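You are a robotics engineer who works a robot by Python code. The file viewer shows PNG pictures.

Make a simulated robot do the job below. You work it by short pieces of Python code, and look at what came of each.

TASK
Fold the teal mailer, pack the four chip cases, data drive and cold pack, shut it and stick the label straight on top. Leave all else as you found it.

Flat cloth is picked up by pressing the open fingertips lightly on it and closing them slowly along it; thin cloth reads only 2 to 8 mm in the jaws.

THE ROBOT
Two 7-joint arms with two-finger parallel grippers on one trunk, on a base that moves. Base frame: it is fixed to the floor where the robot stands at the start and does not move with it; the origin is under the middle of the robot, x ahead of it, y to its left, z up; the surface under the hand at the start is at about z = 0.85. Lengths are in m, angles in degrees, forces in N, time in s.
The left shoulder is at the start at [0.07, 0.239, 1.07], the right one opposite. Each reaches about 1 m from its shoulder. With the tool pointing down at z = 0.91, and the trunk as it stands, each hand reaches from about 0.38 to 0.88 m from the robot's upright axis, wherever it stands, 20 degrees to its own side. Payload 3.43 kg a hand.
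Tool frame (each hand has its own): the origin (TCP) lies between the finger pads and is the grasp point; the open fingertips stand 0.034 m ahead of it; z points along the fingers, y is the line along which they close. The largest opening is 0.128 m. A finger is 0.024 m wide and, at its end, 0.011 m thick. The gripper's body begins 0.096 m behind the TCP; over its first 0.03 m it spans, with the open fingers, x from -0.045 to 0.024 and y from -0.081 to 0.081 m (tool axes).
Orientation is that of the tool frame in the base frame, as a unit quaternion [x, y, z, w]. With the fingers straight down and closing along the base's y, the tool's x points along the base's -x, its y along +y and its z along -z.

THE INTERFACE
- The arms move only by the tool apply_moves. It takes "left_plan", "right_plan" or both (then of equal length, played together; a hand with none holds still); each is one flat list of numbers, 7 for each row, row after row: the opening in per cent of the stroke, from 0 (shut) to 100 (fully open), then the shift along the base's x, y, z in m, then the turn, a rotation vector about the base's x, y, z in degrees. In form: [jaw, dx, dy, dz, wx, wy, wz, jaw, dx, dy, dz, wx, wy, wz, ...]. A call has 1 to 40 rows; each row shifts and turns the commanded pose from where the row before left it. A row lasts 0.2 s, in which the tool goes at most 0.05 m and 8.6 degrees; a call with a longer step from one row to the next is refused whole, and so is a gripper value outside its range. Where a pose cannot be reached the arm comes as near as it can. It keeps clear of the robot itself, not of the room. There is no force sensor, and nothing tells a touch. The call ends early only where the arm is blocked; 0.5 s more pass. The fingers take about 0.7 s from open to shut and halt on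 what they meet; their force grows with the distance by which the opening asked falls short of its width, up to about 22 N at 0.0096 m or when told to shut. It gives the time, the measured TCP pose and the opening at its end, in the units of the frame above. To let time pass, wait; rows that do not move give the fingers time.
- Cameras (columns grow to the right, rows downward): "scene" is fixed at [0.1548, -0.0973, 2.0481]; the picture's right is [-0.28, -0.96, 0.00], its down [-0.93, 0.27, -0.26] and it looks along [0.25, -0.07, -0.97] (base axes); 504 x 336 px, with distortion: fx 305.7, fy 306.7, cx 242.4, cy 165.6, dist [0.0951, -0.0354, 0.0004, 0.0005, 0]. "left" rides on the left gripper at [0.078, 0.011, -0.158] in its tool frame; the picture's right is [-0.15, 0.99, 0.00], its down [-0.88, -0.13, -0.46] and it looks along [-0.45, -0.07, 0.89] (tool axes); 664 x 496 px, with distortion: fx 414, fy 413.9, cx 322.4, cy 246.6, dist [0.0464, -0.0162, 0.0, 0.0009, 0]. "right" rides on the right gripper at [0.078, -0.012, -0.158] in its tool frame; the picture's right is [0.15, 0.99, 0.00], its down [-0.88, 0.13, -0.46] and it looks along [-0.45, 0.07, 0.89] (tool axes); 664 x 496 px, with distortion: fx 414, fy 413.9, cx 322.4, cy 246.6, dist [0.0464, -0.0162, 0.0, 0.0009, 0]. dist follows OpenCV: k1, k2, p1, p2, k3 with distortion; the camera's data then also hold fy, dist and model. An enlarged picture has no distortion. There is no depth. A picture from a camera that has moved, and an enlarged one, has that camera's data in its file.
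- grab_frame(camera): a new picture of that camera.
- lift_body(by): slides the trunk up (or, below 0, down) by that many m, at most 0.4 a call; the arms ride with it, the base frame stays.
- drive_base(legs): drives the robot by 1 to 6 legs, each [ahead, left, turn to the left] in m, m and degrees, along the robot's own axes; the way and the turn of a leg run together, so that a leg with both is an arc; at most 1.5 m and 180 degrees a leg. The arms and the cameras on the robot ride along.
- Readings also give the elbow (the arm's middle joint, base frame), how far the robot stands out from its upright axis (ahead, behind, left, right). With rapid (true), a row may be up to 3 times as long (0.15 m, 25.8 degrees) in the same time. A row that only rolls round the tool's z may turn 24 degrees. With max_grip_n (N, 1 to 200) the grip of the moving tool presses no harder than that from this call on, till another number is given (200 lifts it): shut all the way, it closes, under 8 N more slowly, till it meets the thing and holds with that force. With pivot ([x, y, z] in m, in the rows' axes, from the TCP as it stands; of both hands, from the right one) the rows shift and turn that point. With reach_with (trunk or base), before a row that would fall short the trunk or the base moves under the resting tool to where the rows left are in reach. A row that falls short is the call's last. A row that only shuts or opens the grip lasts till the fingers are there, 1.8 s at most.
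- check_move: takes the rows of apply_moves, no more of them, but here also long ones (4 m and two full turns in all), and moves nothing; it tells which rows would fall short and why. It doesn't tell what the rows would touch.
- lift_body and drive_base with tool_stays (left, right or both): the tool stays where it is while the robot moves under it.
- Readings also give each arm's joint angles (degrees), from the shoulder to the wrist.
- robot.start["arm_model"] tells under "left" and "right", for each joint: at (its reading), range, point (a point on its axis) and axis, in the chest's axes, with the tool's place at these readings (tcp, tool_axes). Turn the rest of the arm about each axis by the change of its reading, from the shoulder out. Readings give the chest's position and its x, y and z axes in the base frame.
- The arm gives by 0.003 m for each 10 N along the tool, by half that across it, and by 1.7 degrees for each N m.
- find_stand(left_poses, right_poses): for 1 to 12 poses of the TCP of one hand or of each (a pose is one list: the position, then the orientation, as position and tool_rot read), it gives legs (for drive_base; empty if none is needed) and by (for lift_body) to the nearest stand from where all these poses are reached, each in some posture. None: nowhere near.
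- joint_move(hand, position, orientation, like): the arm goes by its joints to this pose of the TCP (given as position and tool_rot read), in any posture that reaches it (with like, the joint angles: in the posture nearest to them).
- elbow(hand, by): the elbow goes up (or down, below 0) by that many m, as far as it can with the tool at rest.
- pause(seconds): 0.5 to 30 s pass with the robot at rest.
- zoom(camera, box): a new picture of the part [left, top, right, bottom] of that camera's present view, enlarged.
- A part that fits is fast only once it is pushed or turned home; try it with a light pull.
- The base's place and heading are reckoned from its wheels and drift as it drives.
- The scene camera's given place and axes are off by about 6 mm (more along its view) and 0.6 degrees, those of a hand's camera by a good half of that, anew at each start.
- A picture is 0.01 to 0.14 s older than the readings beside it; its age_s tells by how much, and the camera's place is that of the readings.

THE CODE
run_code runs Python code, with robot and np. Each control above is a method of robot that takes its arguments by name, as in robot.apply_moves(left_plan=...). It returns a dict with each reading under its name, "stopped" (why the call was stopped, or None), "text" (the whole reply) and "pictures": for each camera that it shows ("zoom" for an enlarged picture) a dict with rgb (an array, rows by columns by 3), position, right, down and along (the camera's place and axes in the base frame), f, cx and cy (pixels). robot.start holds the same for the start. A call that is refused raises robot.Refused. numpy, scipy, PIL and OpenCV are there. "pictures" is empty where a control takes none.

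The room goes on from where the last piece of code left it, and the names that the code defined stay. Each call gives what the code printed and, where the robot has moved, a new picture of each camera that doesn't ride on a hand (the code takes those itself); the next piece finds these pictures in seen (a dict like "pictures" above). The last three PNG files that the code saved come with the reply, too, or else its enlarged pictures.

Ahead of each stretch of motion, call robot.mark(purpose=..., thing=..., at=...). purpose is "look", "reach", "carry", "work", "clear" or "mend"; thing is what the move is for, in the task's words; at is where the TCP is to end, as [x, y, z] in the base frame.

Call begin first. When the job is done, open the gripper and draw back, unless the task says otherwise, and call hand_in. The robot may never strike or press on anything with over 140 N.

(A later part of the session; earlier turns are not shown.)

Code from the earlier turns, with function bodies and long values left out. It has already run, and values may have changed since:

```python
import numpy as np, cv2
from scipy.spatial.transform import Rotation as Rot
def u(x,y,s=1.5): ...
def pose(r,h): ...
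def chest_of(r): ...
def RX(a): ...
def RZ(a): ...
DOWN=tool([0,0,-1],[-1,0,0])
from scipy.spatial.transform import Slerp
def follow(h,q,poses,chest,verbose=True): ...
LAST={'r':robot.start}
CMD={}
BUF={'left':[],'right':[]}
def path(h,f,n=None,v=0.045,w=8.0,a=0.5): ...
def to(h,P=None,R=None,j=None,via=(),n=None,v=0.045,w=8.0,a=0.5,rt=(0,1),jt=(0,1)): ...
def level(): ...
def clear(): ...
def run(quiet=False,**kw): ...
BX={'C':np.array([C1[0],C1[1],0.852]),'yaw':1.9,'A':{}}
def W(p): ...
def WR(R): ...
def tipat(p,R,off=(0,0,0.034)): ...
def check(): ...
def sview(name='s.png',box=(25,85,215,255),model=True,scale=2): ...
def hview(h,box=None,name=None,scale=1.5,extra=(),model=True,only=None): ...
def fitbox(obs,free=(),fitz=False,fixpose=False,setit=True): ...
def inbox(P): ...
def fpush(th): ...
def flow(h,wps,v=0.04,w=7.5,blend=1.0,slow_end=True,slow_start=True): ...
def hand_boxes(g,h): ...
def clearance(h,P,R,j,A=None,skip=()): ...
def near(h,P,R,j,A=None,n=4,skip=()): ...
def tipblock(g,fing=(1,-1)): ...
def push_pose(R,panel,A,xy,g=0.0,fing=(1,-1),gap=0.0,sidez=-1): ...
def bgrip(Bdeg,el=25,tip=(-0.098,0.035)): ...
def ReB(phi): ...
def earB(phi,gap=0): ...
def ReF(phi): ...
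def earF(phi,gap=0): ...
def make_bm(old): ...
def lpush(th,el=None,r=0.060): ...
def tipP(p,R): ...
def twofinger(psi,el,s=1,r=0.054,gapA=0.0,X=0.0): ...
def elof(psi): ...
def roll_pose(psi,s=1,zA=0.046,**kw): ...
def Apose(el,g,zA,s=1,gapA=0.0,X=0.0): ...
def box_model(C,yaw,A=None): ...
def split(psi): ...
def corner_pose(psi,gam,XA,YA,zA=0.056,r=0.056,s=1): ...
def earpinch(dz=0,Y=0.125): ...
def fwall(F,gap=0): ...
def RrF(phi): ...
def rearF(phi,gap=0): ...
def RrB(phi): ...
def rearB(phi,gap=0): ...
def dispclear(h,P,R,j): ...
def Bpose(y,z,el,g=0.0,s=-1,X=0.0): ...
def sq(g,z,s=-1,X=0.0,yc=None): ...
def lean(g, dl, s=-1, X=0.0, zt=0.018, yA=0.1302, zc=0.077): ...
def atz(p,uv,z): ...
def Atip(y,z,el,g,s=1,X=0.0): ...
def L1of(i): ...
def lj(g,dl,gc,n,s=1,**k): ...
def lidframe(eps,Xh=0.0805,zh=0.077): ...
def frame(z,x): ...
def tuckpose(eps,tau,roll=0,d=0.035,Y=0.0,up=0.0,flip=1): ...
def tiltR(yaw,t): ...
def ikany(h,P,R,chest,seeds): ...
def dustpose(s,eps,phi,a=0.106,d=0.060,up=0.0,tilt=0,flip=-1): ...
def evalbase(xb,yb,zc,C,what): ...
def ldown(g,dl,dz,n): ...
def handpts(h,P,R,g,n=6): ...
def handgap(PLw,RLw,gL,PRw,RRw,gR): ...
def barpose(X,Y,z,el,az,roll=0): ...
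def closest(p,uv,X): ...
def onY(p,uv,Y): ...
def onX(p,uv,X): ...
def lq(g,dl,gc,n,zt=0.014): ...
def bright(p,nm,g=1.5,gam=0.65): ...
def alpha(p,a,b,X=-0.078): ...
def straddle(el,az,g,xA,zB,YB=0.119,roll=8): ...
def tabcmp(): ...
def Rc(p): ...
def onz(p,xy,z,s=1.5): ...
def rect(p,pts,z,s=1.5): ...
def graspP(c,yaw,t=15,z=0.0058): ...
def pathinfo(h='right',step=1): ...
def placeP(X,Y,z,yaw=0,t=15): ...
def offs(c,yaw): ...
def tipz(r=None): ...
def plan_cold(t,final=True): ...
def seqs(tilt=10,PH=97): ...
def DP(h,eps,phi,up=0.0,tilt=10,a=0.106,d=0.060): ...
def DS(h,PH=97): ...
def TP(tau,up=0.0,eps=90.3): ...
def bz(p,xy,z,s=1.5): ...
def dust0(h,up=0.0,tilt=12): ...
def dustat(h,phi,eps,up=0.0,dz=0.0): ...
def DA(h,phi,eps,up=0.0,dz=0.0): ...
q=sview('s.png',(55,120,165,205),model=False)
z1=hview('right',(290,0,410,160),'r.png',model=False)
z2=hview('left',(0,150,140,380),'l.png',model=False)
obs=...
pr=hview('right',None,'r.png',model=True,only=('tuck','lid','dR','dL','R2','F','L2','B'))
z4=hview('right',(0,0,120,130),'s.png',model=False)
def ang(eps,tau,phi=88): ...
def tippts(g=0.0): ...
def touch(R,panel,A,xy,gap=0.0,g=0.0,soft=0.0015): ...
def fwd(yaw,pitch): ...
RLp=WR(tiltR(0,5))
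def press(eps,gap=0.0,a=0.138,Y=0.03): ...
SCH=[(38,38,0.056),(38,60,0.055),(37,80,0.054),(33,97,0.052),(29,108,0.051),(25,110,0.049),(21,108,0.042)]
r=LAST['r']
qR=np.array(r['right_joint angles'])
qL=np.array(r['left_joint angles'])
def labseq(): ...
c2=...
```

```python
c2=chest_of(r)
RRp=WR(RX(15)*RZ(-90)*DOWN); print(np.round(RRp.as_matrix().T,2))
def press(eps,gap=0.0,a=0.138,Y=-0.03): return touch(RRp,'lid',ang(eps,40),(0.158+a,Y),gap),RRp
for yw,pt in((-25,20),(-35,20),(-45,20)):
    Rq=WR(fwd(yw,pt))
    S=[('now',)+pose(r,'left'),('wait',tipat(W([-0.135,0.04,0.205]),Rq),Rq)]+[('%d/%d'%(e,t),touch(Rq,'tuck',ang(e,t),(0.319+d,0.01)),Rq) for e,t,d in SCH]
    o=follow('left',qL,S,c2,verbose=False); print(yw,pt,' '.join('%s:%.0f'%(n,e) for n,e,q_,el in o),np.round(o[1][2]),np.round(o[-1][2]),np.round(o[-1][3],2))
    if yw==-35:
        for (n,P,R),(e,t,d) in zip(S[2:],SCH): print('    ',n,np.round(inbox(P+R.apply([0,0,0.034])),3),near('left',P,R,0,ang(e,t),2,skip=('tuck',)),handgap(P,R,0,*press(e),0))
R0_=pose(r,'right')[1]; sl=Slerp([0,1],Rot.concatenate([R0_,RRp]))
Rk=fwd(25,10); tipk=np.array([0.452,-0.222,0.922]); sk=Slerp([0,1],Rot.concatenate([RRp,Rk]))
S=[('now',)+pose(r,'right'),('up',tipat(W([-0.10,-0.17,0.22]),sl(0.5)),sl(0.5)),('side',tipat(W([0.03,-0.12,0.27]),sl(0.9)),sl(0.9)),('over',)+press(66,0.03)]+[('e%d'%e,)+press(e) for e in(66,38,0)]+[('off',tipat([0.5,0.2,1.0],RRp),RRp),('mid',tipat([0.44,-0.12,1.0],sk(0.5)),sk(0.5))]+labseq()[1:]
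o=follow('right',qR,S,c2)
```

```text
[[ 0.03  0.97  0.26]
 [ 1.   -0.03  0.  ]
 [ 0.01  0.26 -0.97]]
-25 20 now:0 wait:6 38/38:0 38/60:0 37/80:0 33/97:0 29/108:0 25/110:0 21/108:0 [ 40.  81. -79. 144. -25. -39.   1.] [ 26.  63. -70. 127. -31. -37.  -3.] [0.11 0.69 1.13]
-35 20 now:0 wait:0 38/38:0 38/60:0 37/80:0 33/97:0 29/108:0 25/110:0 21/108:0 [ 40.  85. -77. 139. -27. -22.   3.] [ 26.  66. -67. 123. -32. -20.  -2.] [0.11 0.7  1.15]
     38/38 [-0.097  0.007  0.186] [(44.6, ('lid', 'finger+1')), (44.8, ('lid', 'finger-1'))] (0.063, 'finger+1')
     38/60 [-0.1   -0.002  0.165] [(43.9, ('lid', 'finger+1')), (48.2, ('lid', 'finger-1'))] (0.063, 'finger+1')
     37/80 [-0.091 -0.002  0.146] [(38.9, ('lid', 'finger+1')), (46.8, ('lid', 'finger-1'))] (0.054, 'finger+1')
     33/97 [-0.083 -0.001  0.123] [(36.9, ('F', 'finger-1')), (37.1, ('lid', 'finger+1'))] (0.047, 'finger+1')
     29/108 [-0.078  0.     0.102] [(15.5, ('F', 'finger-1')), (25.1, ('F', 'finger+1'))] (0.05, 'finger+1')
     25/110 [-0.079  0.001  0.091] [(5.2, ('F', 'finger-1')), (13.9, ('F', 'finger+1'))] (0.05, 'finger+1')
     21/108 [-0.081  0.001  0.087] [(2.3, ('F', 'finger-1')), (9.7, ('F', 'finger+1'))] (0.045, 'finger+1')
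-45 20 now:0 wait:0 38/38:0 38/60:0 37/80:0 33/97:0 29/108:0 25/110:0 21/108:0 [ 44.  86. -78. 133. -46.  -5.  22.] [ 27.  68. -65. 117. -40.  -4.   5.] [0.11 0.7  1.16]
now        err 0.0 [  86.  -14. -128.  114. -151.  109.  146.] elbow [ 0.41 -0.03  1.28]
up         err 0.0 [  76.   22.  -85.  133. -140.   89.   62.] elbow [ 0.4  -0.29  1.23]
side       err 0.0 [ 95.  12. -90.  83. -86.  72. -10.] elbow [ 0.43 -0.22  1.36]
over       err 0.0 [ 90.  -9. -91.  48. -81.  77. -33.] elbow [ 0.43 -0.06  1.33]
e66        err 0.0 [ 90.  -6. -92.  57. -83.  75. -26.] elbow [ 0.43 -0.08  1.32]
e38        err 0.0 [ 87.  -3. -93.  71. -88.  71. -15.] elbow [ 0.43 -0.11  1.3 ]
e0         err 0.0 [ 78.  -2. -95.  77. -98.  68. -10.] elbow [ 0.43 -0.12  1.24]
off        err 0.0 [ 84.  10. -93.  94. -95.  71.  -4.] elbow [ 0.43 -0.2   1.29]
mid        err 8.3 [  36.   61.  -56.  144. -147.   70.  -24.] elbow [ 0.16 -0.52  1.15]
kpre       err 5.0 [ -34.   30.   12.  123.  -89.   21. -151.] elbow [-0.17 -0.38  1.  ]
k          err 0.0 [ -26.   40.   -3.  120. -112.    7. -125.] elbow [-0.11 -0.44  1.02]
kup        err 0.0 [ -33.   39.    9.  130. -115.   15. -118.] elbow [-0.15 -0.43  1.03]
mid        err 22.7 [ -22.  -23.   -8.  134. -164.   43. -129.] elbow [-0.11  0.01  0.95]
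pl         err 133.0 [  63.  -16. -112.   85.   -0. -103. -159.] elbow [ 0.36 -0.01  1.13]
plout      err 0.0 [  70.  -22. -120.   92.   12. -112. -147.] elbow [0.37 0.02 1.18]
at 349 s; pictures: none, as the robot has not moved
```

```python
RLq=WR(fwd(-35,20))
def push(e,t,d,gap=0.0,Y=0.01): return touch(RLq,'tuck',ang(e,t),(0.319+d,Y),gap),RLq
Pw=tipat(W([-0.135,0.03,0.205]),RLq)
def planA():
    flow('right',[(tipat(W([-0.095,-0.16,0.20]),sl(0.4)),sl(0.4),0),(tipat(W([0.0,-0.155,0.265]),sl(0.8)),sl(0.8),0),(tipat(W([0.06,-0.07,0.245]),RRp),RRp,0),press(73)+(0,)],blend=2,w=7.8)
    to('left',Pw,RLq,0,via=[tipat(W([-0.12,0.11,0.17]),RLq)],n=len(BUF['right']),jt=(0,0.3)); level()
planA()
for a,b in zip(BUF['left'],BUF['right']):
    print(np.round(inbox(b[0]+b[1].apply([0,0,0.034])),3),near('right',*b,n=1),near('left',*a,n=1),handgap(a[0],a[1],a[2]*0.00128,b[0],b[1],b[2]*0.00128))
for e in(66,58,50,44,38): print(e,near('right',*press(e),0,ang(e,39),2),near('left',Pw,RLq,0,ang(e,39),1),handgap(Pw,RLq,0,*press(e),0))
path('right',lambda t:press(73-35*t)+(0,),n=6); level()
check(); clear()
```

```text
[-0.095 -0.118  0.128] [(41.3, ('R1', 'finger+1'))] [(40.9, ('F', 'finger+1'))] (0.068, 'body')
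[-0.094 -0.123  0.138] [(51.4, ('R1', 'finger+1'))] [(44.4, ('F', 'finger-1'))] (0.082, 'body')
[-0.094 -0.131  0.152] [(54.9, ('dR', 'finger+1'))] [(48.6, ('F', 'finger-1'))] (0.1, 'body')
[-0.094 -0.14   0.167] [(54.8, ('dR', 'finger+1'))] [(53.5, ('F', 'finger-1'))] (0.122, 'body')
[-0.094 -0.148  0.181] [(59.4, ('dR', 'finger+1'))] [(59.0, ('F', 'finger-1'))] (0.148, 'body')
[-0.092 -0.155  0.195] [(65.0, ('dR', 'finger+1'))] [(65.1, ('F', 'finger-1'))] (0.176, 'body')
[-0.082 -0.158  0.208] [(65.6, ('dR', 'finger+1'))] [(71.1, ('F', 'finger-1'))] (0.204, 'body')
[-0.065 -0.157  0.22 ] [(51.9, ('tuck', 'finger+1'))] [(77.2, ('F', 'finger-1'))] (0.232, 'body')
[-0.047 -0.156  0.232] [(36.9, ('tuck', 'finger-1'))] [(79.7, ('dL', 'finger+1'))] (0.24, 'finger-1')
[-0.029 -0.155  0.244] [(27.3, ('tuck', 'finger-1'))] [(83.4, ('dL', 'finger+1'))] (0.243, 'finger-1')
[-0.011 -0.153  0.256] [(28.8, ('tuck', 'finger-1'))] [(88.5, ('dL', 'finger+1'))] (0.246, 'finger-1')
[ 0.008 -0.14   0.26 ] [(27.9, ('tuck', 'finger-1'))] [(94.2, ('tuck', 'finger+1'))] (0.237, 'finger+1')
[ 0.028 -0.114  0.255] [(23.1, ('tuck', 'finger-1'))] [(94.3, ('tuck', 'finger+1'))] (0.221, 'finger+1')
[ 0.047 -0.084  0.247] [(24.8, ('tuck', 'finger-1'))] [(92.5, ('tuck', 'finger+1'))] (0.209, 'finger+1')
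[ 0.055 -0.054  0.231] [(25.1, ('lid', 'finger-1'))] [(91.3, ('tuck', 'finger+1'))] (0.196, 'finger+1')
[ 0.054 -0.032  0.215] [(17.3, ('lid', 'finger-1'))] [(90.6, ('tuck', 'finger+1'))] (0.181, 'finger+1')
[ 0.053 -0.023  0.209] [(13.5, ('lid', 'finger-1'))] [(90.4, ('tuck', 'finger+1'))] (0.175, 'finger+1')
[ 0.053 -0.023  0.209] [(13.5, ('lid', 'finger-1'))] [(90.3, ('tuck', 'finger+1'))] (0.174, 'finger+1')
66 [(-1.2, ('lid', 'finger-1')), (6.9, ('lid', 'finger+1'))] [(88.6, ('tuck', 'finger+1'))] (0.159, 'finger+1')
58 [(-0.8, ('lid', 'finger-1')), (6.1, ('lid', 'finger+1'))] [(58.7, ('tuck', 'finger+1'))] (0.142, 'finger+1')
50 [(-0.9, ('lid', 'finger-1')), (5.2, ('lid', 'finger+1'))] [(33.4, ('tuck', 'finger+1'))] (0.125, 'finger+1')
44 [(-1.0, ('lid', 'finger-1')), (4.6, ('lid', 'finger+1'))] [(24.4, ('tuck', 'finger-1'))] (0.115, 'finger+1')
38 [(-1.2, ('lid', 'finger-1')), (3.7, ('lid', 'finger+1'))] [(23.4, ('tuck', 'finger-1'))] (0.103, 'finger+1')
24 rows; every row is in reach
at 349 s; pictures: scene
```

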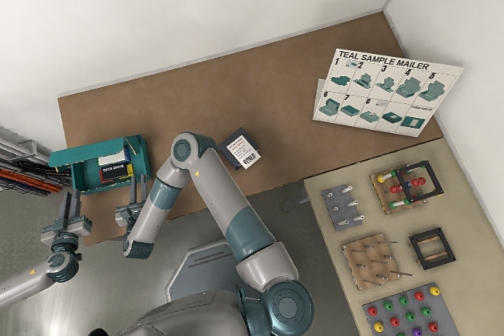

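```python
robot.mark(purpose="reach",thing="teal mailer",at=press(66)[0].tolist())
planA(); assert check(); r=run(quiet=True)
assert not r['stopped']
robot.mark(purpose="work",thing="teal mailer",at=press(38)[0].tolist())
path('right',lambda t:press(73-18*t)+(0,),n=4); assert check(); r=run()
BX['A'].update(ang(55,39,85))
pl=hview('left',None,'l.png',model=True,only=('tuck','lid','dR','dL','L2','F','R2'))
pr=hview('right',None,'r.png',model=True,only=('tuck','lid','dR','dL','R2','F','L2'))
q=sview('s.png',(40,115,165,205),model=True)
```

```text
18 rows; every row is in reach
4 rows; every row is in reach
left pos [0.4183 0.3424 1.0682] err mm [-0.  -3.1  1.1] rot err [ 0.1  0.1 -0.3] open 0.0 q [63.8, 83.3, -102.7, 140.8, -30.3, -25.8, 6.4] elb [0.0776, 0.7415, 1.2857]
right pos [0.5929 0.2632 1.0782] err mm [ 2.6 -0.9  3.1] rot err [-0.4 -0.1 -0.1] open 0.0002 q [100.6, -6.2, -113.1, 65.1, -63.4, 59.5, -24.7] elb [0.4254, -0.0844, 1.3975]
t 355.6 stopped None
at 356 s; pictures: scene, l.png, r.png, s.png
```

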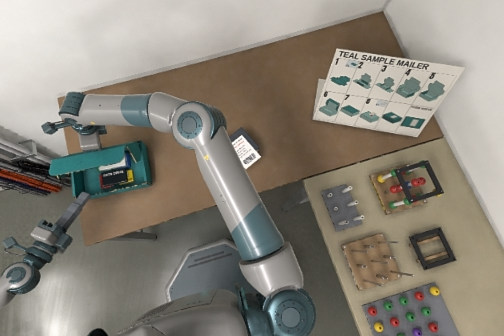

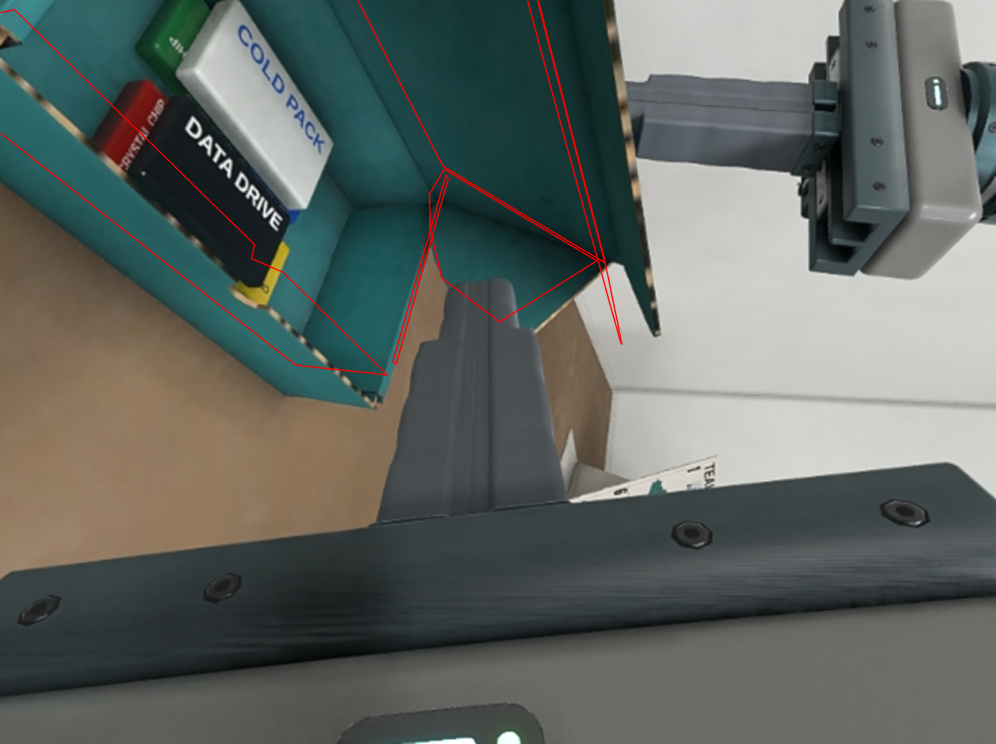

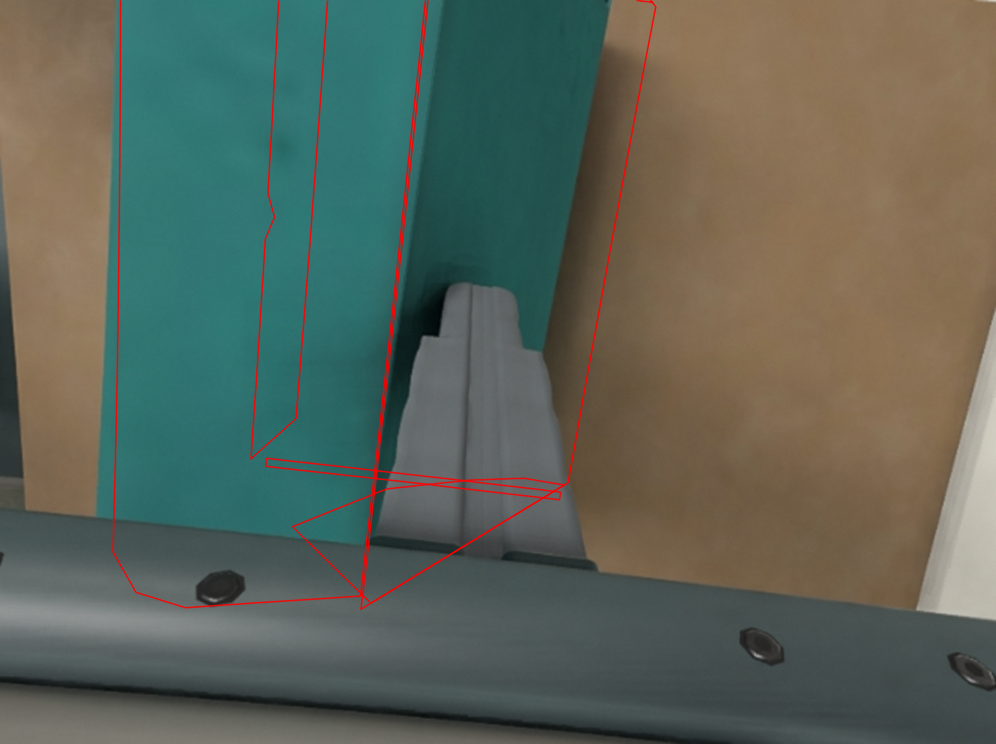

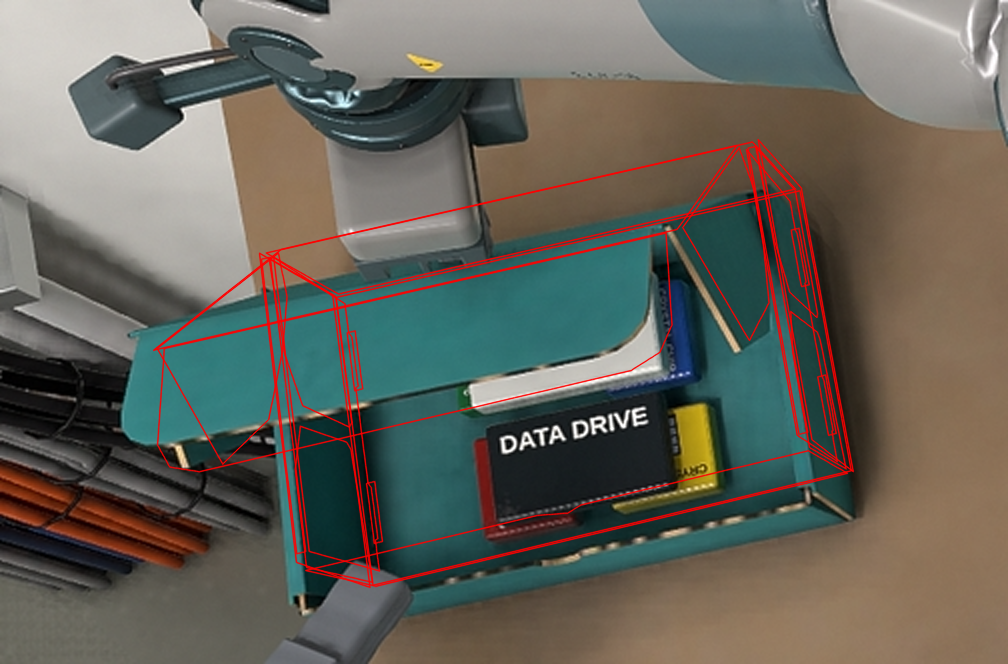

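```python
q=sview('s.png',(40,125,165,210),model=False)
z2=hview('left',(230,110,330,210),'l.png',model=False); bright(z2,'l.png',1.5,0.55)
z3=sview('r.png',(128,138,156,166),model=False); bright(z3,'r.png',1.5,0.6)
```

```text
at 356 s; pictures: s.png, l.png, r.png
```

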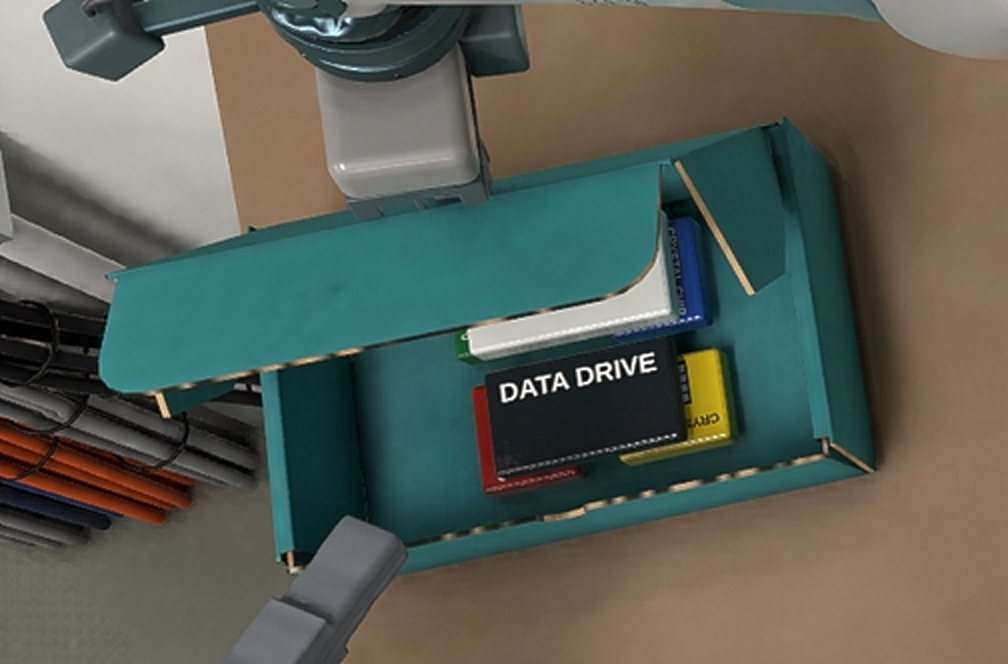

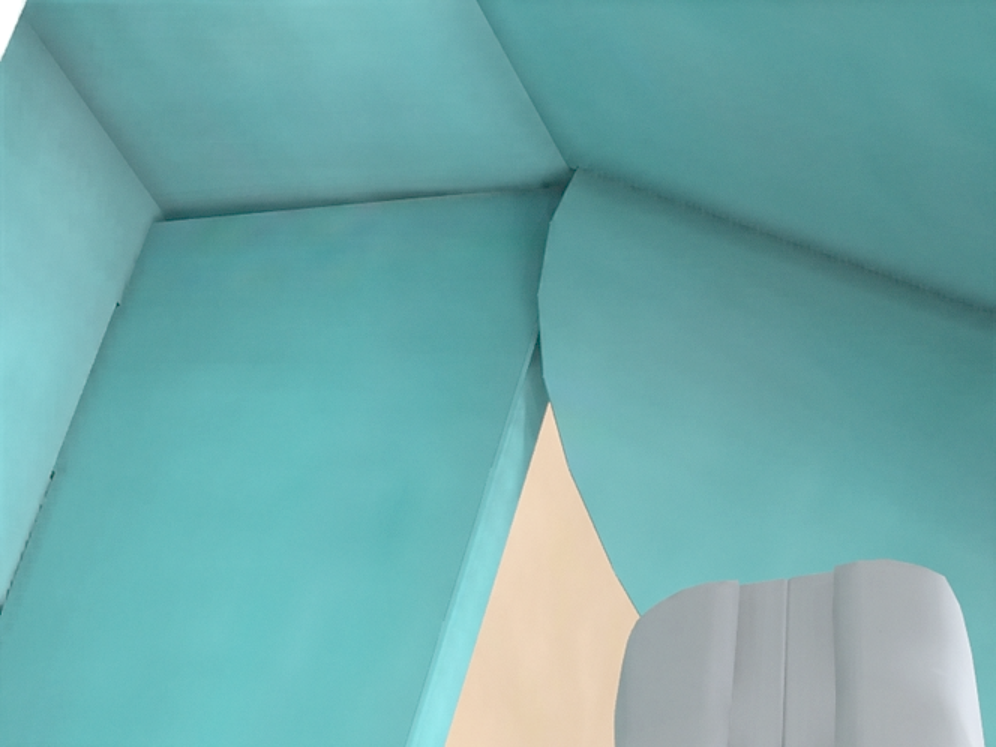

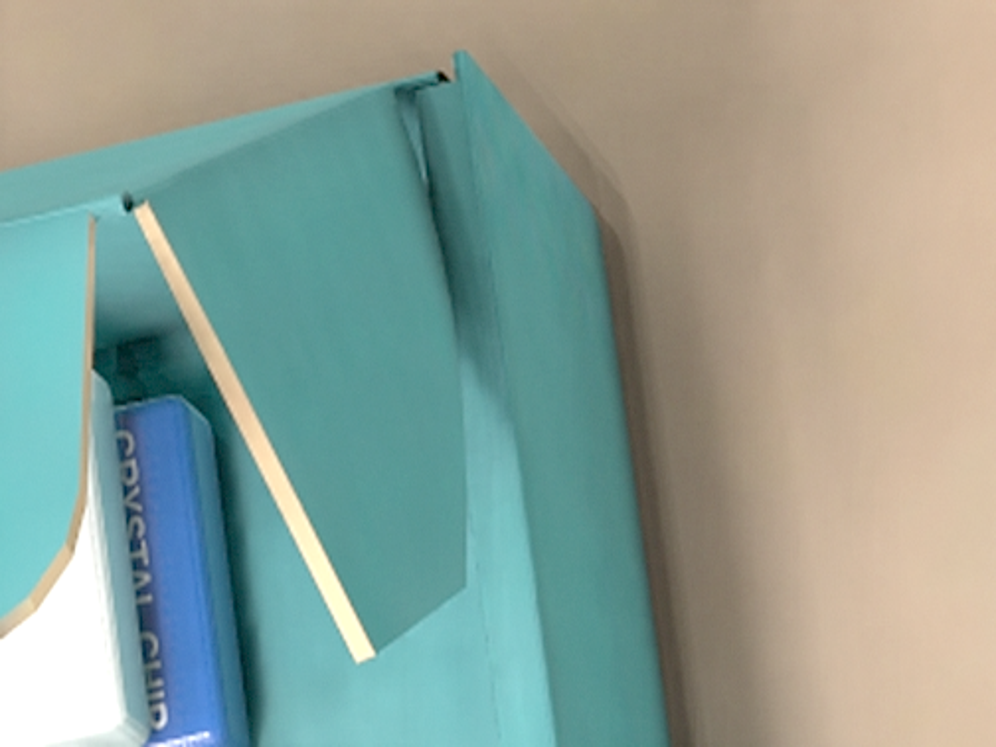

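```python
obs=[(q,u(751,293,2),'dR',(0.289,-0.1845,0.0015)),(q,u(785,274,2),'dR',(0.229,-0.1845,0.0)),(q,u(678,162,2),'dR',(0.313,-0.1195,0.0015)),(q,u(672,161,2),'lid',(0.319,-0.118,0.0015)),(q,u(107,276,2),'lid',(0.319,0.118,0.0015)),(q,u(167,417,2),'dL',(0.289,0.1845,0.0015)),(q,u(876,470,2),'R1',(-0.083,-0.128)),(q,u(610,294,2),'tuck',(0.389,-0.094,0.0015)),(q,u(137,391,2),'tuck',(0.389,0.094,0.0015)),(q,u(292,571,2),'F',(-0.157,0.126,0.0015)),(q,u(780,122,2),'B',(0.158,-0.126,0.0015)),
(pl,u(374,407),'F',(-0.157,-0.126,0.0015)),(pl,u(286,396),'F',(-0.083,-0.126,0)),(z2,u(575,168),'lid',(0.160,-0.1165,0.003))]
BX['A'].update(lid=27,dL=80,dR=80,tuck=39); BX['C']=BX['C']+[-0.025,0,0]
fitbox(obs,free=('lid','dL','dR','tuck','B'),setit=False)
fitbox(obs,free=('lid','dL','dR','tuck','B','ry'),fitz=True,setit=False)
fitbox(obs,free=('lid','dL','dR','tuck'),setit=True)
P,R=pose(r,'right'); print(near('right',P,R,0,None,2))
```

```text
C [0.5548 0.2948 0.8505] yaw -2.71 {'lid': 22.7, 'dL': 81.0, 'dR': 82.1, 'tuck': 40.0, 'B': 91.5} res mm [ 0.1  0.1 -0.2 -0.3  0.1 -0.6  0.9 -0.8  1.7  0.7  0.   0.5  0.3  0.7 -0.3 -1.1  1.2  0.3 -0.  -2.3 -1.3  1.9  0.6  0.1 -3.3  0.8 -1.9 -1.6]
C [0.5554 0.2941 0.8524] yaw -2.80 {'lid': 22.0, 'dL': 81.7, 'dR': 81.9, 'tuck': 40.2, 'B': 91.5, 'ry': -0.8} res mm [ 0.1  0.2 -0.2 -0.4 -0.2 -0.5  0.7 -0.7  0.6  0.6  0.   0.3  0.5  0.1 -0.6 -0.6  0.2  0.7  0.2 -2.1 -1.4  1.4  1.1  1.  -2.4  0.7  1.1 -0.7]
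C [0.5544 0.2948 0.8505] yaw -2.75 {'lid': 24.0, 'dL': 80.7, 'dR': 82.2, 'tuck': 39.5} res mm [ 0.1  0.1 -0.4 -0.7  0.2 -0.5  1.  -0.6  1.9  0.7  0.   0.2  0.3  1.2 -0.3 -1.1  1.2  0.2 -0.1 -1.9 -1.4  1.   0.4  0.5 -3.6  1.2 -1.7 -2.3]
[(-0.7, ('lid', 'finger-1')), (7.9, ('lid', 'finger+1'))]
at 356 s; pictures: none, as the robot has not moved
```

```python
def fingpts(s,g):
    o=[[x,s*g/2,0.034] for x in(-0.012,0.012)]
    for th in np.radians(np.arange(0,91,15)):
        for x in(-0.012,0.012): o.append([x,s*(g/2+0.0055+0.005*np.cos(th)),0.029+0.005*np.sin(th)])
    return np.array(o)
def face(panel,A,xy):
    a=dict(BX['A']); a.update(A); box_model(BX['C'],BX['yaw'],a); M=box_model.T[panel]
    return (M@np.array([xy[0],xy[1],0,1]))[:3],-M[:3,2]
def strad(eps,tau,d,pitch,g=None,gap=0.0,lgap=0.0,Y=0.0):
    R=WR(fwd(0,pitch)); A=ang(eps,tau); p,n=face('tuck',A,(0.319+d,Y)); pl_,nl=face('lid',A,(0.29,Y))
    gg=0.05 if g is None else g
    for it in range(4):
        B_=R.apply(fingpts(-1,gg)); h_=B_@n; w=np.exp(-(h_-h_.min())/0.001); c=(B_*w[:,None]).sum(0)/w.sum(); c=c-n*(c@n-h_.min())
        P=p+n*gap-c
        if g is not None: break
        e=(P+R.apply([0,gg/2,0.034])-pl_)@nl-lgap; gg-=e/(R.apply([0,1,0])@nl)
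    return P,R,gg/0.00128
RB=lambda: WR(RX(22)*RZ(-90)*DOWN)
def brace(gap=0.0,Y=-0.005,z=0.045): return tipat(W([0.0835+0.0105+gap,Y,z]),RB()),RB()
E0=65.5
for e,t,d,p_,g in[(E0,39,0.060,77,0.066),(E0,60,0.058,77,0.066),(E0,80,0.056,77,0.066),(E0,95,0.054,77,0.064),(E0,106,0.052,77,None),(48,106,0.052,60,None),(30,106,0.052,42,None),(25,106,0.052,37,None),(21,106,0.052,35,None)]:
    P,R,j=strad(e,t,d,p_,g); print(e,t,'g %.4f'%(j*0.00128),np.round(inbox(P+R.apply([0,0,0.034])),3),near('left',P,R,j,ang(e,t),3),'| gap to brace',handgap(P,R,j*0.00128,*brace(0.035 if e>50 else 0),0),near('right',*brace(0.035 if e>50 else 0),0,ang(e,t),2))
r=LAST['r']; qR=np.array(r['right_joint angles']); qL=np.array(r['left_joint angles']); c2=chest_of(r)
o=follow('left',qL,[('now',)+pose(r,'left'),('pre',)+strad(E0,39,0.06,77,0.066,0.015)[:2]]+[('e%d'%e,)+strad(e,106,0.052,e+12)[:2] for e in(E0,48,30,21)],c2)
o=follow('right',qR,[('now',)+pose(r,'right'),('wait',)+brace(0.035),('brace',)+brace()],c2)
```

```text
65.5 39 g 0.0660 [ 0.002 -0.     0.26 ] [(-2.4, ('tuck', 'finger-1')), (45.5, ('tuck', 'finger+1')), (45.8, ('lid', 'finger+1'))] | gap to brace (0.044, 'finger+1') [(-1.9, ('lid', 'body')), (15.4, ('dR', 'body'))]
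65.5 60 g 0.0660 [-0.004 -0.     0.239] [(-2.2, ('tuck', 'finger-1')), (24.6, ('tuck', 'finger+1')), (24.7, ('lid', 'finger+1'))] | gap to brace (0.045, 'finger+1') [(-1.9, ('lid', 'body')), (15.4, ('dR', 'body'))]
65.5 80 g 0.0660 [-0.003 -0.     0.219] [(-1.1, ('tuck', 'finger-1')), (12.2, ('lid', 'finger+1')), (13.6, ('tuck', 'finger+1'))] | gap to brace (0.04, 'finger+1') [(-1.9, ('lid', 'body')), (15.4, ('dR', 'body'))]
65.5 95 g 0.0640 [-0.     0.     0.206] [(-0.4, ('tuck', 'finger-1')), (8.3, ('lid', 'finger+1')), (12.8, ('tuck', 'finger+1'))] | gap to brace (0.034, 'finger+1') [(-1.9, ('lid', 'body')), (15.4, ('dR', 'body'))]
65.5 106 g 0.0519 [ 0.    -0.     0.197] [(-0.7, ('lid', 'finger+1')), (0.0, ('tuck', 'finger-1')), (5.2, ('tuck', 'finger+1'))] | gap to brace (0.032, 'finger+1') [(-1.9, ('lid', 'body')), (15.4, ('dR', 'body'))]
48 106 g 0.0520 [-0.032 -0.     0.167] [(-0.6, ('lid', 'finger+1')), (0.1, ('tuck', 'finger-1')), (5.5, ('tuck', 'finger+1'))] | gap to brace (0.026, 'finger+1') [(-3.4, ('lid', 'body')), (-0.7, ('lid', 'finger-1'))]
30 106 g 0.0520 [-0.054  0.     0.127] [(-0.6, ('lid', 'finger+1')), (0.1, ('tuck', 'finger-1')), (5.5, ('tuck', 'finger+1'))] | gap to brace (0.051, 'finger+1') [(-0.5, ('B', 'finger-1')), (0.4, ('lid', 'finger-1'))]
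25 106 g 0.0520 [-0.058 -0.     0.115] [(-0.6, ('lid', 'finger+1')), (0.1, ('tuck', 'finger-1')), (5.5, ('tuck', 'finger+1'))] | gap to brace (0.061, 'finger+1') [(-0.5, ('B', 'finger-1')), (0.5, ('lid', 'finger-1'))]
21 106 g 0.0525 [-0.06   0.     0.105] [(-0.9, ('lid', 'finger+1')), (0.1, ('tuck', 'finger-1')), (2.2, ('F', 'finger-1'))] | gap to brace (0.068, 'finger+1') [(-0.5, ('B', 'finger-1')), (0.6, ('lid', 'finger-1'))]
now        err 0.0 [ 56.  83. -95. 140. -29. -25.   5.] elbow [0.08 0.74 1.28]
pre        err 0.0 [ 99.  44. -93. 110.  85. -85. -26.] elbow [0.34 0.59 1.38]
e65        err 0.0 [ 92.  44. -97. 112.  78. -80. -24.] elbow [0.34 0.59 1.34]
e48        err 0.0 [ 83.  50. -96. 131.  49. -79.  -7.] elbow [0.3  0.63 1.29]
e30        err 0.0 [ 63.  53. -94. 139.  11. -84.  -0.] elbow [0.26 0.64 1.2 ]
e21        err 0.0 [ 50.  53. -91. 138.  -8. -83.   0.] elbow [0.22 0.64 1.15]
now        err 0.0 [  94.   -5. -102.   63.  -75.   67.  -23.] elbow [ 0.43 -0.09  1.35]
wait       err 5.8 [ 74. -21. -88.  11. -81.  64. -60.] elbow [0.38 0.03 1.23]
brace      err 0.0 [  68.  -12.  -71.   37. -107.   70.  -44.] elbow [ 0.39 -0.04  1.19]
at 356 s; pictures: none, as the robot has not moved
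```

```python
RB=lambda: WR(RX(24)*RZ(-180)*DOWN)
JB=45
def brace(gap=0.0,Y=-0.01,z=0.043): return tipat(W([0.0832+0.012+gap,Y,z]),RB()),RB()
for e,gp in[(E0,0.02),(55,0.02),(50,0.0),(30,0.0),(21,0)]:
    P,R,j=strad(e,106,0.052,e+12); print(e,handgap(P,R,j*0.00128,*brace(gp),JB*0.00128),near('right',*brace(gp),JB,ang(e,106),4))
o=follow('right',qR,[('now',)+pose(r,'right'),('wait',)+brace(0.02),('brace',)+brace()],c2)
def planB():
    P0,R0_,_=CMD['right']; s_=Slerp([0,1],Rot.concatenate([R0_,RB()]))
    flow('right',[(tipat(W([0.07,-0.03,0.175]),s_(0.15)),s_(0.15),5),(tipat(W([0.108,-0.03,0.11]),s_(0.7)),s_(0.7),30),brace(0.02)+(JB,)],blend=2,w=7.8)
    P0,R0_,_=CMD['left']; Pe,Re,je=strad(E0,39,0.06,77,0.066,0.015); s_=Slerp([0,1],Rot.concatenate([R0_,Re]))
    flow('left',[(tipat(W([-0.11,0.02,0.265]),s_(0.5)),s_(0.5),30),(tipat(W([-0.05,0.005,0.292]),s_(0.85)),s_(0.85),je,3),(Pe,Re,je,3)],blend=2,w=7.0); level()
planB()
for a,b in zip(BUF['left'],BUF['right']):
    print(np.round(inbox(b[0]+b[1].apply([0,0,0.034])),3),near('right',*b,n=1),near('left',*a,n=1),handgap(a[0],a[1],a[2]*0.00128,b[0],b[1],b[2]*0.00128))
check(); clear()
```

```text
65.5 (0.034, 'finger+1') [(12.3, ('lid', 'body')), (13.1, ('dR', 'body')), (19.1, ('B', 'finger+1')), (19.4, ('B', 'finger-1'))]
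55 (0.057, 'finger+1') [(19.1, ('B', 'finger+1')), (19.4, ('B', 'finger-1')), (19.8, ('lid', 'finger+1')), (19.8, ('lid', 'finger-1'))]
50 (0.047, 'finger+1') [(-0.8, ('B', 'finger+1')), (-0.6, ('B', 'finger-1')), (-0.2, ('lid', 'finger-1')), (-0.2, ('lid', 'finger+1'))]
30 (0.085, 'finger+1') [(-0.8, ('B', 'finger+1')), (-0.6, ('B', 'finger-1')), (0.1, ('lid', 'finger-1')), (0.1, ('lid', 'finger+1'))]
21 (0.101, 'finger+1') [(-0.8, ('B', 'finger+1')), (-0.6, ('B', 'finger-1')), (0.3, ('lid', 'finger+1')), (0.3, ('lid', 'finger-1'))]
now        err 0.0 [  94.   -5. -102.   63.  -75.   67.  -23.] elbow [ 0.43 -0.09  1.35]
wait       err 0.0 [ 73. -14. -86.  28. -86.  63.  39.] elbow [ 0.4  -0.03  1.21]
brace      err 0.0 [ 72.  -9. -87.  40. -90.  62.  47.] elbow [ 0.41 -0.06  1.21]
[ 0.042 -0.022  0.189] [(-1.5, ('lid', 'finger-1'))] [(63.3, ('tuck', 'finger+1'))] (0.136, 'finger+1')
[ 0.055 -0.026  0.182] [(4.5, ('lid', 'finger-1'))] [(55.6, ('tuck', 'finger+1'))] (0.131, 'finger+1')
[ 0.069 -0.029  0.173] [(10.2, ('lid', 'finger-1'))] [(47.3, ('tuck', 'finger+1'))] (0.127, 'finger+1')
[ 0.077 -0.03   0.163] [(11.2, ('lid', 'finger-1'))] [(42.7, ('tuck', 'finger+1'))] (0.122, 'finger+1')
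[ 0.082 -0.03   0.153] [(10.2, ('lid', 'finger-1'))] [(42.0, ('tuck', 'finger+1'))] (0.115, 'finger+1')
[ 0.088 -0.03   0.143] [(10.0, ('lid', 'finger-1'))] [(39.2, ('tuck', 'finger+1'))] (0.104, 'finger+1')
[ 0.094 -0.03   0.134] [(10.9, ('lid', 'finger-1'))] [(34.9, ('tuck', 'finger+1'))] (0.089, 'finger+1')
[ 0.1   -0.03   0.124] [(12.7, ('lid', 'finger-1'))] [(40.3, ('tuck', 'finger+1'))] (0.073, 'finger+1')
[ 0.105 -0.029  0.113] [(14.7, ('lid', 'finger-1'))] [(34.6, ('tuck', 'finger-1'))] (0.059, 'finger+1')
[ 0.109 -0.026  0.098] [(14.6, ('lid', 'finger-1'))] [(22.1, ('tuck', 'finger-1'))] (0.045, 'finger+1')
[ 0.111 -0.021  0.08 ] [(12.4, ('lid', 'finger-1'))] [(11.5, ('tuck', 'finger-1'))] (0.031, 'finger+1')
[ 0.113 -0.016  0.062] [(12.8, ('B', 'finger-1'))] [(11.1, ('tuck', 'finger-1'))] (0.024, 'finger+1')
[ 0.115 -0.012  0.048] [(16.6, ('lid', 'body'))] [(12.4, ('tuck', 'finger-1'))] (0.03, 'finger+1')
[ 0.115 -0.01   0.043] [(12.3, ('lid', 'body'))] [(12.4, ('tuck', 'finger-1'))] (0.035, 'finger+1')
14 rows; left hand would fall short: row 2, 3, 4, 5, 6 (row 2: joint 4 at its end (1 is at the shoulder); short by 0.003 m and 1.0 degrees; another posture of the arm reaches the last pose; with reach_with the robot looks for a place from which the rows are in reach)
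at 356 s; pictures: scene
```

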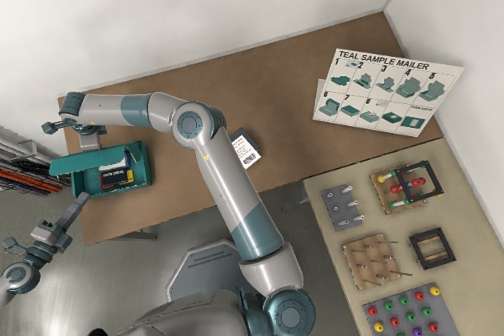

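```python
def planB():
    P0,R0_,_=CMD['right']; s_=Slerp([0,1],Rot.concatenate([R0_,RB()]))
    flow('right',[(tipat(W([0.073,-0.035,0.178]),s_(0.15)),s_(0.15),5),(tipat(W([0.111,-0.035,0.11]),s_(0.7)),s_(0.7),30),brace(0.02)+(JB,)],blend=2,w=7.8)
    Pe,Re,je=strad(E0,39,0.06,77,0.066,0.015); Ra_=WR(fwd(-38,42)); Rb_=WR(fwd(-25,66))
    flow('left',[(tipat(W([-0.10,0.035,0.245]),Ra_),Ra_,20),(tipat(W([-0.06,0.02,0.292]),Rb_),Rb_,je,4),(Pe,Re,je,5)],blend=2,w=7.0); level()
planB()
print([(near('right',*b,n=1)[0][0],near('left',*a,n=1)[0][0],handgap(a[0],a[1],a[2]*0.00128,b[0],b[1],b[2]*0.00128)[0]) for a,b in zip(BUF['left'],BUF['right'])])
assert min(near('left',*a,n=1)[0][0] for a in BUF['left'])>8
assert check()
robot.mark(purpose="reach",thing="teal mailer",at=BUF['left'][-1][0].tolist())
r=run()
pl=hview('left',None,'l.png',model=True,only=('tuck','lid','dR','dL','L2','F','R2'))
pr=hview('right',None,'r.png',model=True,only=('tuck','lid','dR','dL','R2','B','L2'))
q=sview('s.png',(40,115,165,205),model=True)
```

```text
[(-1.1, 62.7, 0.137), (6.3, 53.5, 0.135), (13.5, 42.1, 0.132), (14.7, 33.1, 0.126), (13.6, 26.4, 0.116), (13.4, 24.4, 0.104), (14.1, 30.3, 0.092), (15.7, 37.4, 0.083), (17.5, 34.7, 0.074), (16.7, 26.9, 0.064), (14.0, 18.3, 0.054), (13.6, 12.4, 0.047), (16.9, 8.9, 0.043), (12.3, 11.3, 0.039), (12.3, 12.4, 0.035)]
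15 rows; every row is in reach
left pos [0.5544 0.2937 1.1564] err mm [-1.4 -1.  -0.3] rot err [ 0.   0.2 -0.1] open 0.0656 q [113.3, 41.3, -112.7, 111.1, 91.8, -71.9, -24.7] elb [0.3258, 0.5786, 1.454]
right pos [0.671  0.2634 0.9244] err mm [ 2.7 -2.1 -0.2] rot err [-0.2  0.5 -0.2] open 0.0578 q [81.6, -13.9, -119.5, 31.1, -49.5, 53.3, 36.2] elb [0.4111, -0.0302, 1.2527]
t 360.4 stopped None
at 360 s; pictures: scene, l.png, r.png, s.png
```

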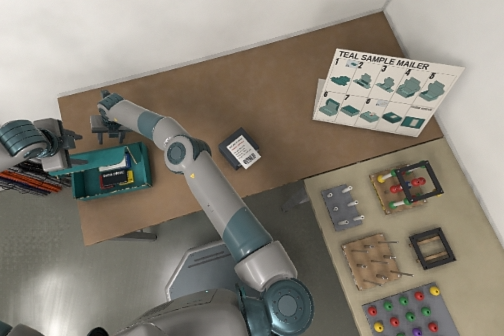

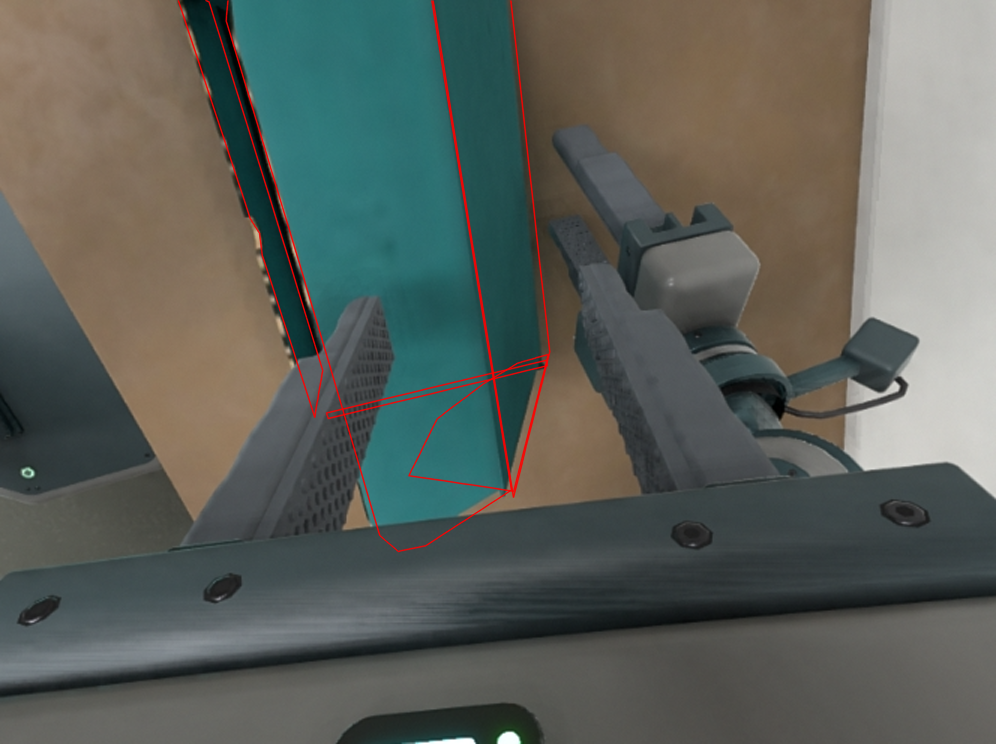

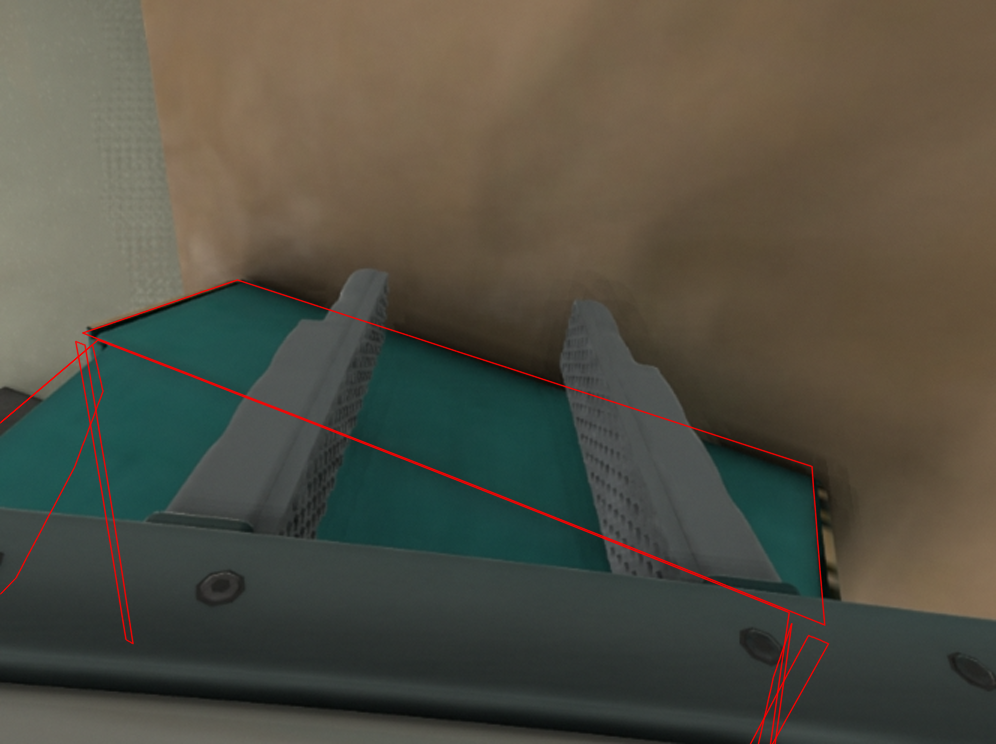

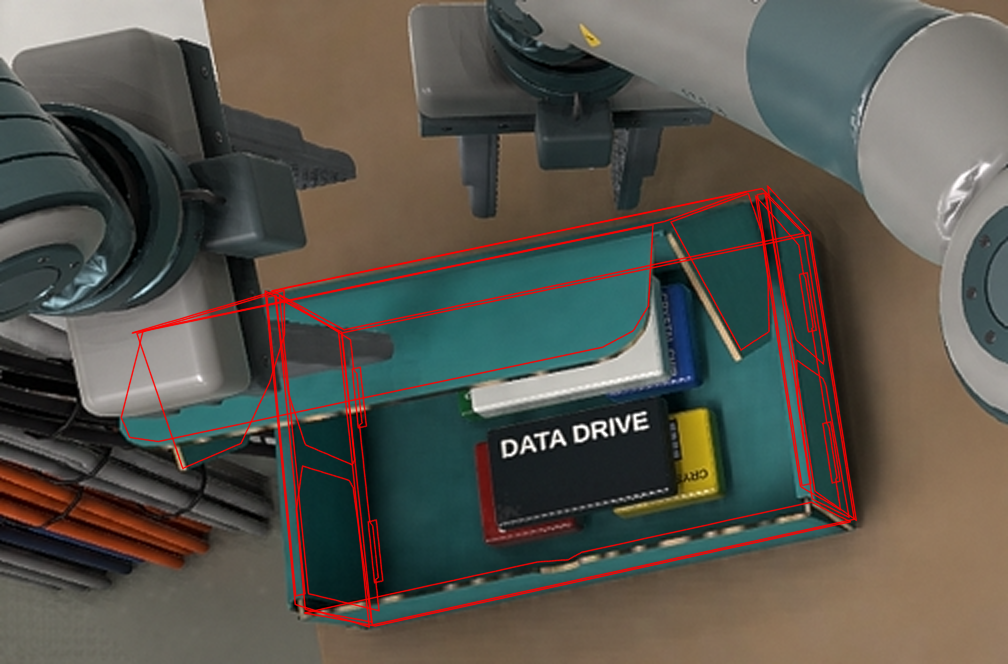

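```python
BX['C']=BX['C']+[-0.0015,0,0]
gF=strad(62,106,0.052,74)[2]*0.00128
def foldf(t):
    e=np.interp(t,[0,0.5,1],[65,64.5,62]); tau=np.interp(t,[0,1],[36,106]); d=np.interp(t,[0,1],[0.058,0.052]); g=np.interp(t,[0,0.65,1],[0.066,0.066,gF+0.002])
    return strad(e,tau,d,e+12,g)
BUF['left'].append(foldf(0))
path('left',foldf,n=10)
robot.mark(purpose="work",thing="teal mailer",at=BUF['left'][-1][0].tolist())
assert check(); r=run()
BX['A'].update(ang(62,106,83))
pl=hview('left',None,'l.png',model=True,only=('tuck','lid','dR','dL','L2','F','R2'))
pr=hview('right',None,'r.png',model=True,only=('tuck','lid','dR','dL','R2','B','L2'))
q=sview('s.png',(40,115,165,205),model=True)
```

```text
11 rows; every row is in reach
left pos [0.5373 0.2939 1.0778] err mm [-0.2 -1.6  2.7] rot err [-0.1 -0.1 -0.1] open 0.0554 q [107.2, 42.4, -117.2, 117.5, 77.8, -65.5, -15.3] elb [0.3329, 0.586, 1.418]
right pos [0.6707 0.2634 0.9246] err mm [ 2.4 -2.1  0. ] rot err [-0.2  0.5 -0.1] open 0.0578 q [81.4, -14.1, -119.4, 30.6, -49.5, 53.4, 35.9] elb [0.4085, -0.0292, 1.2549]
t 363.2 stopped None
at 363 s; pictures: scene, l.png, r.png, s.png
```

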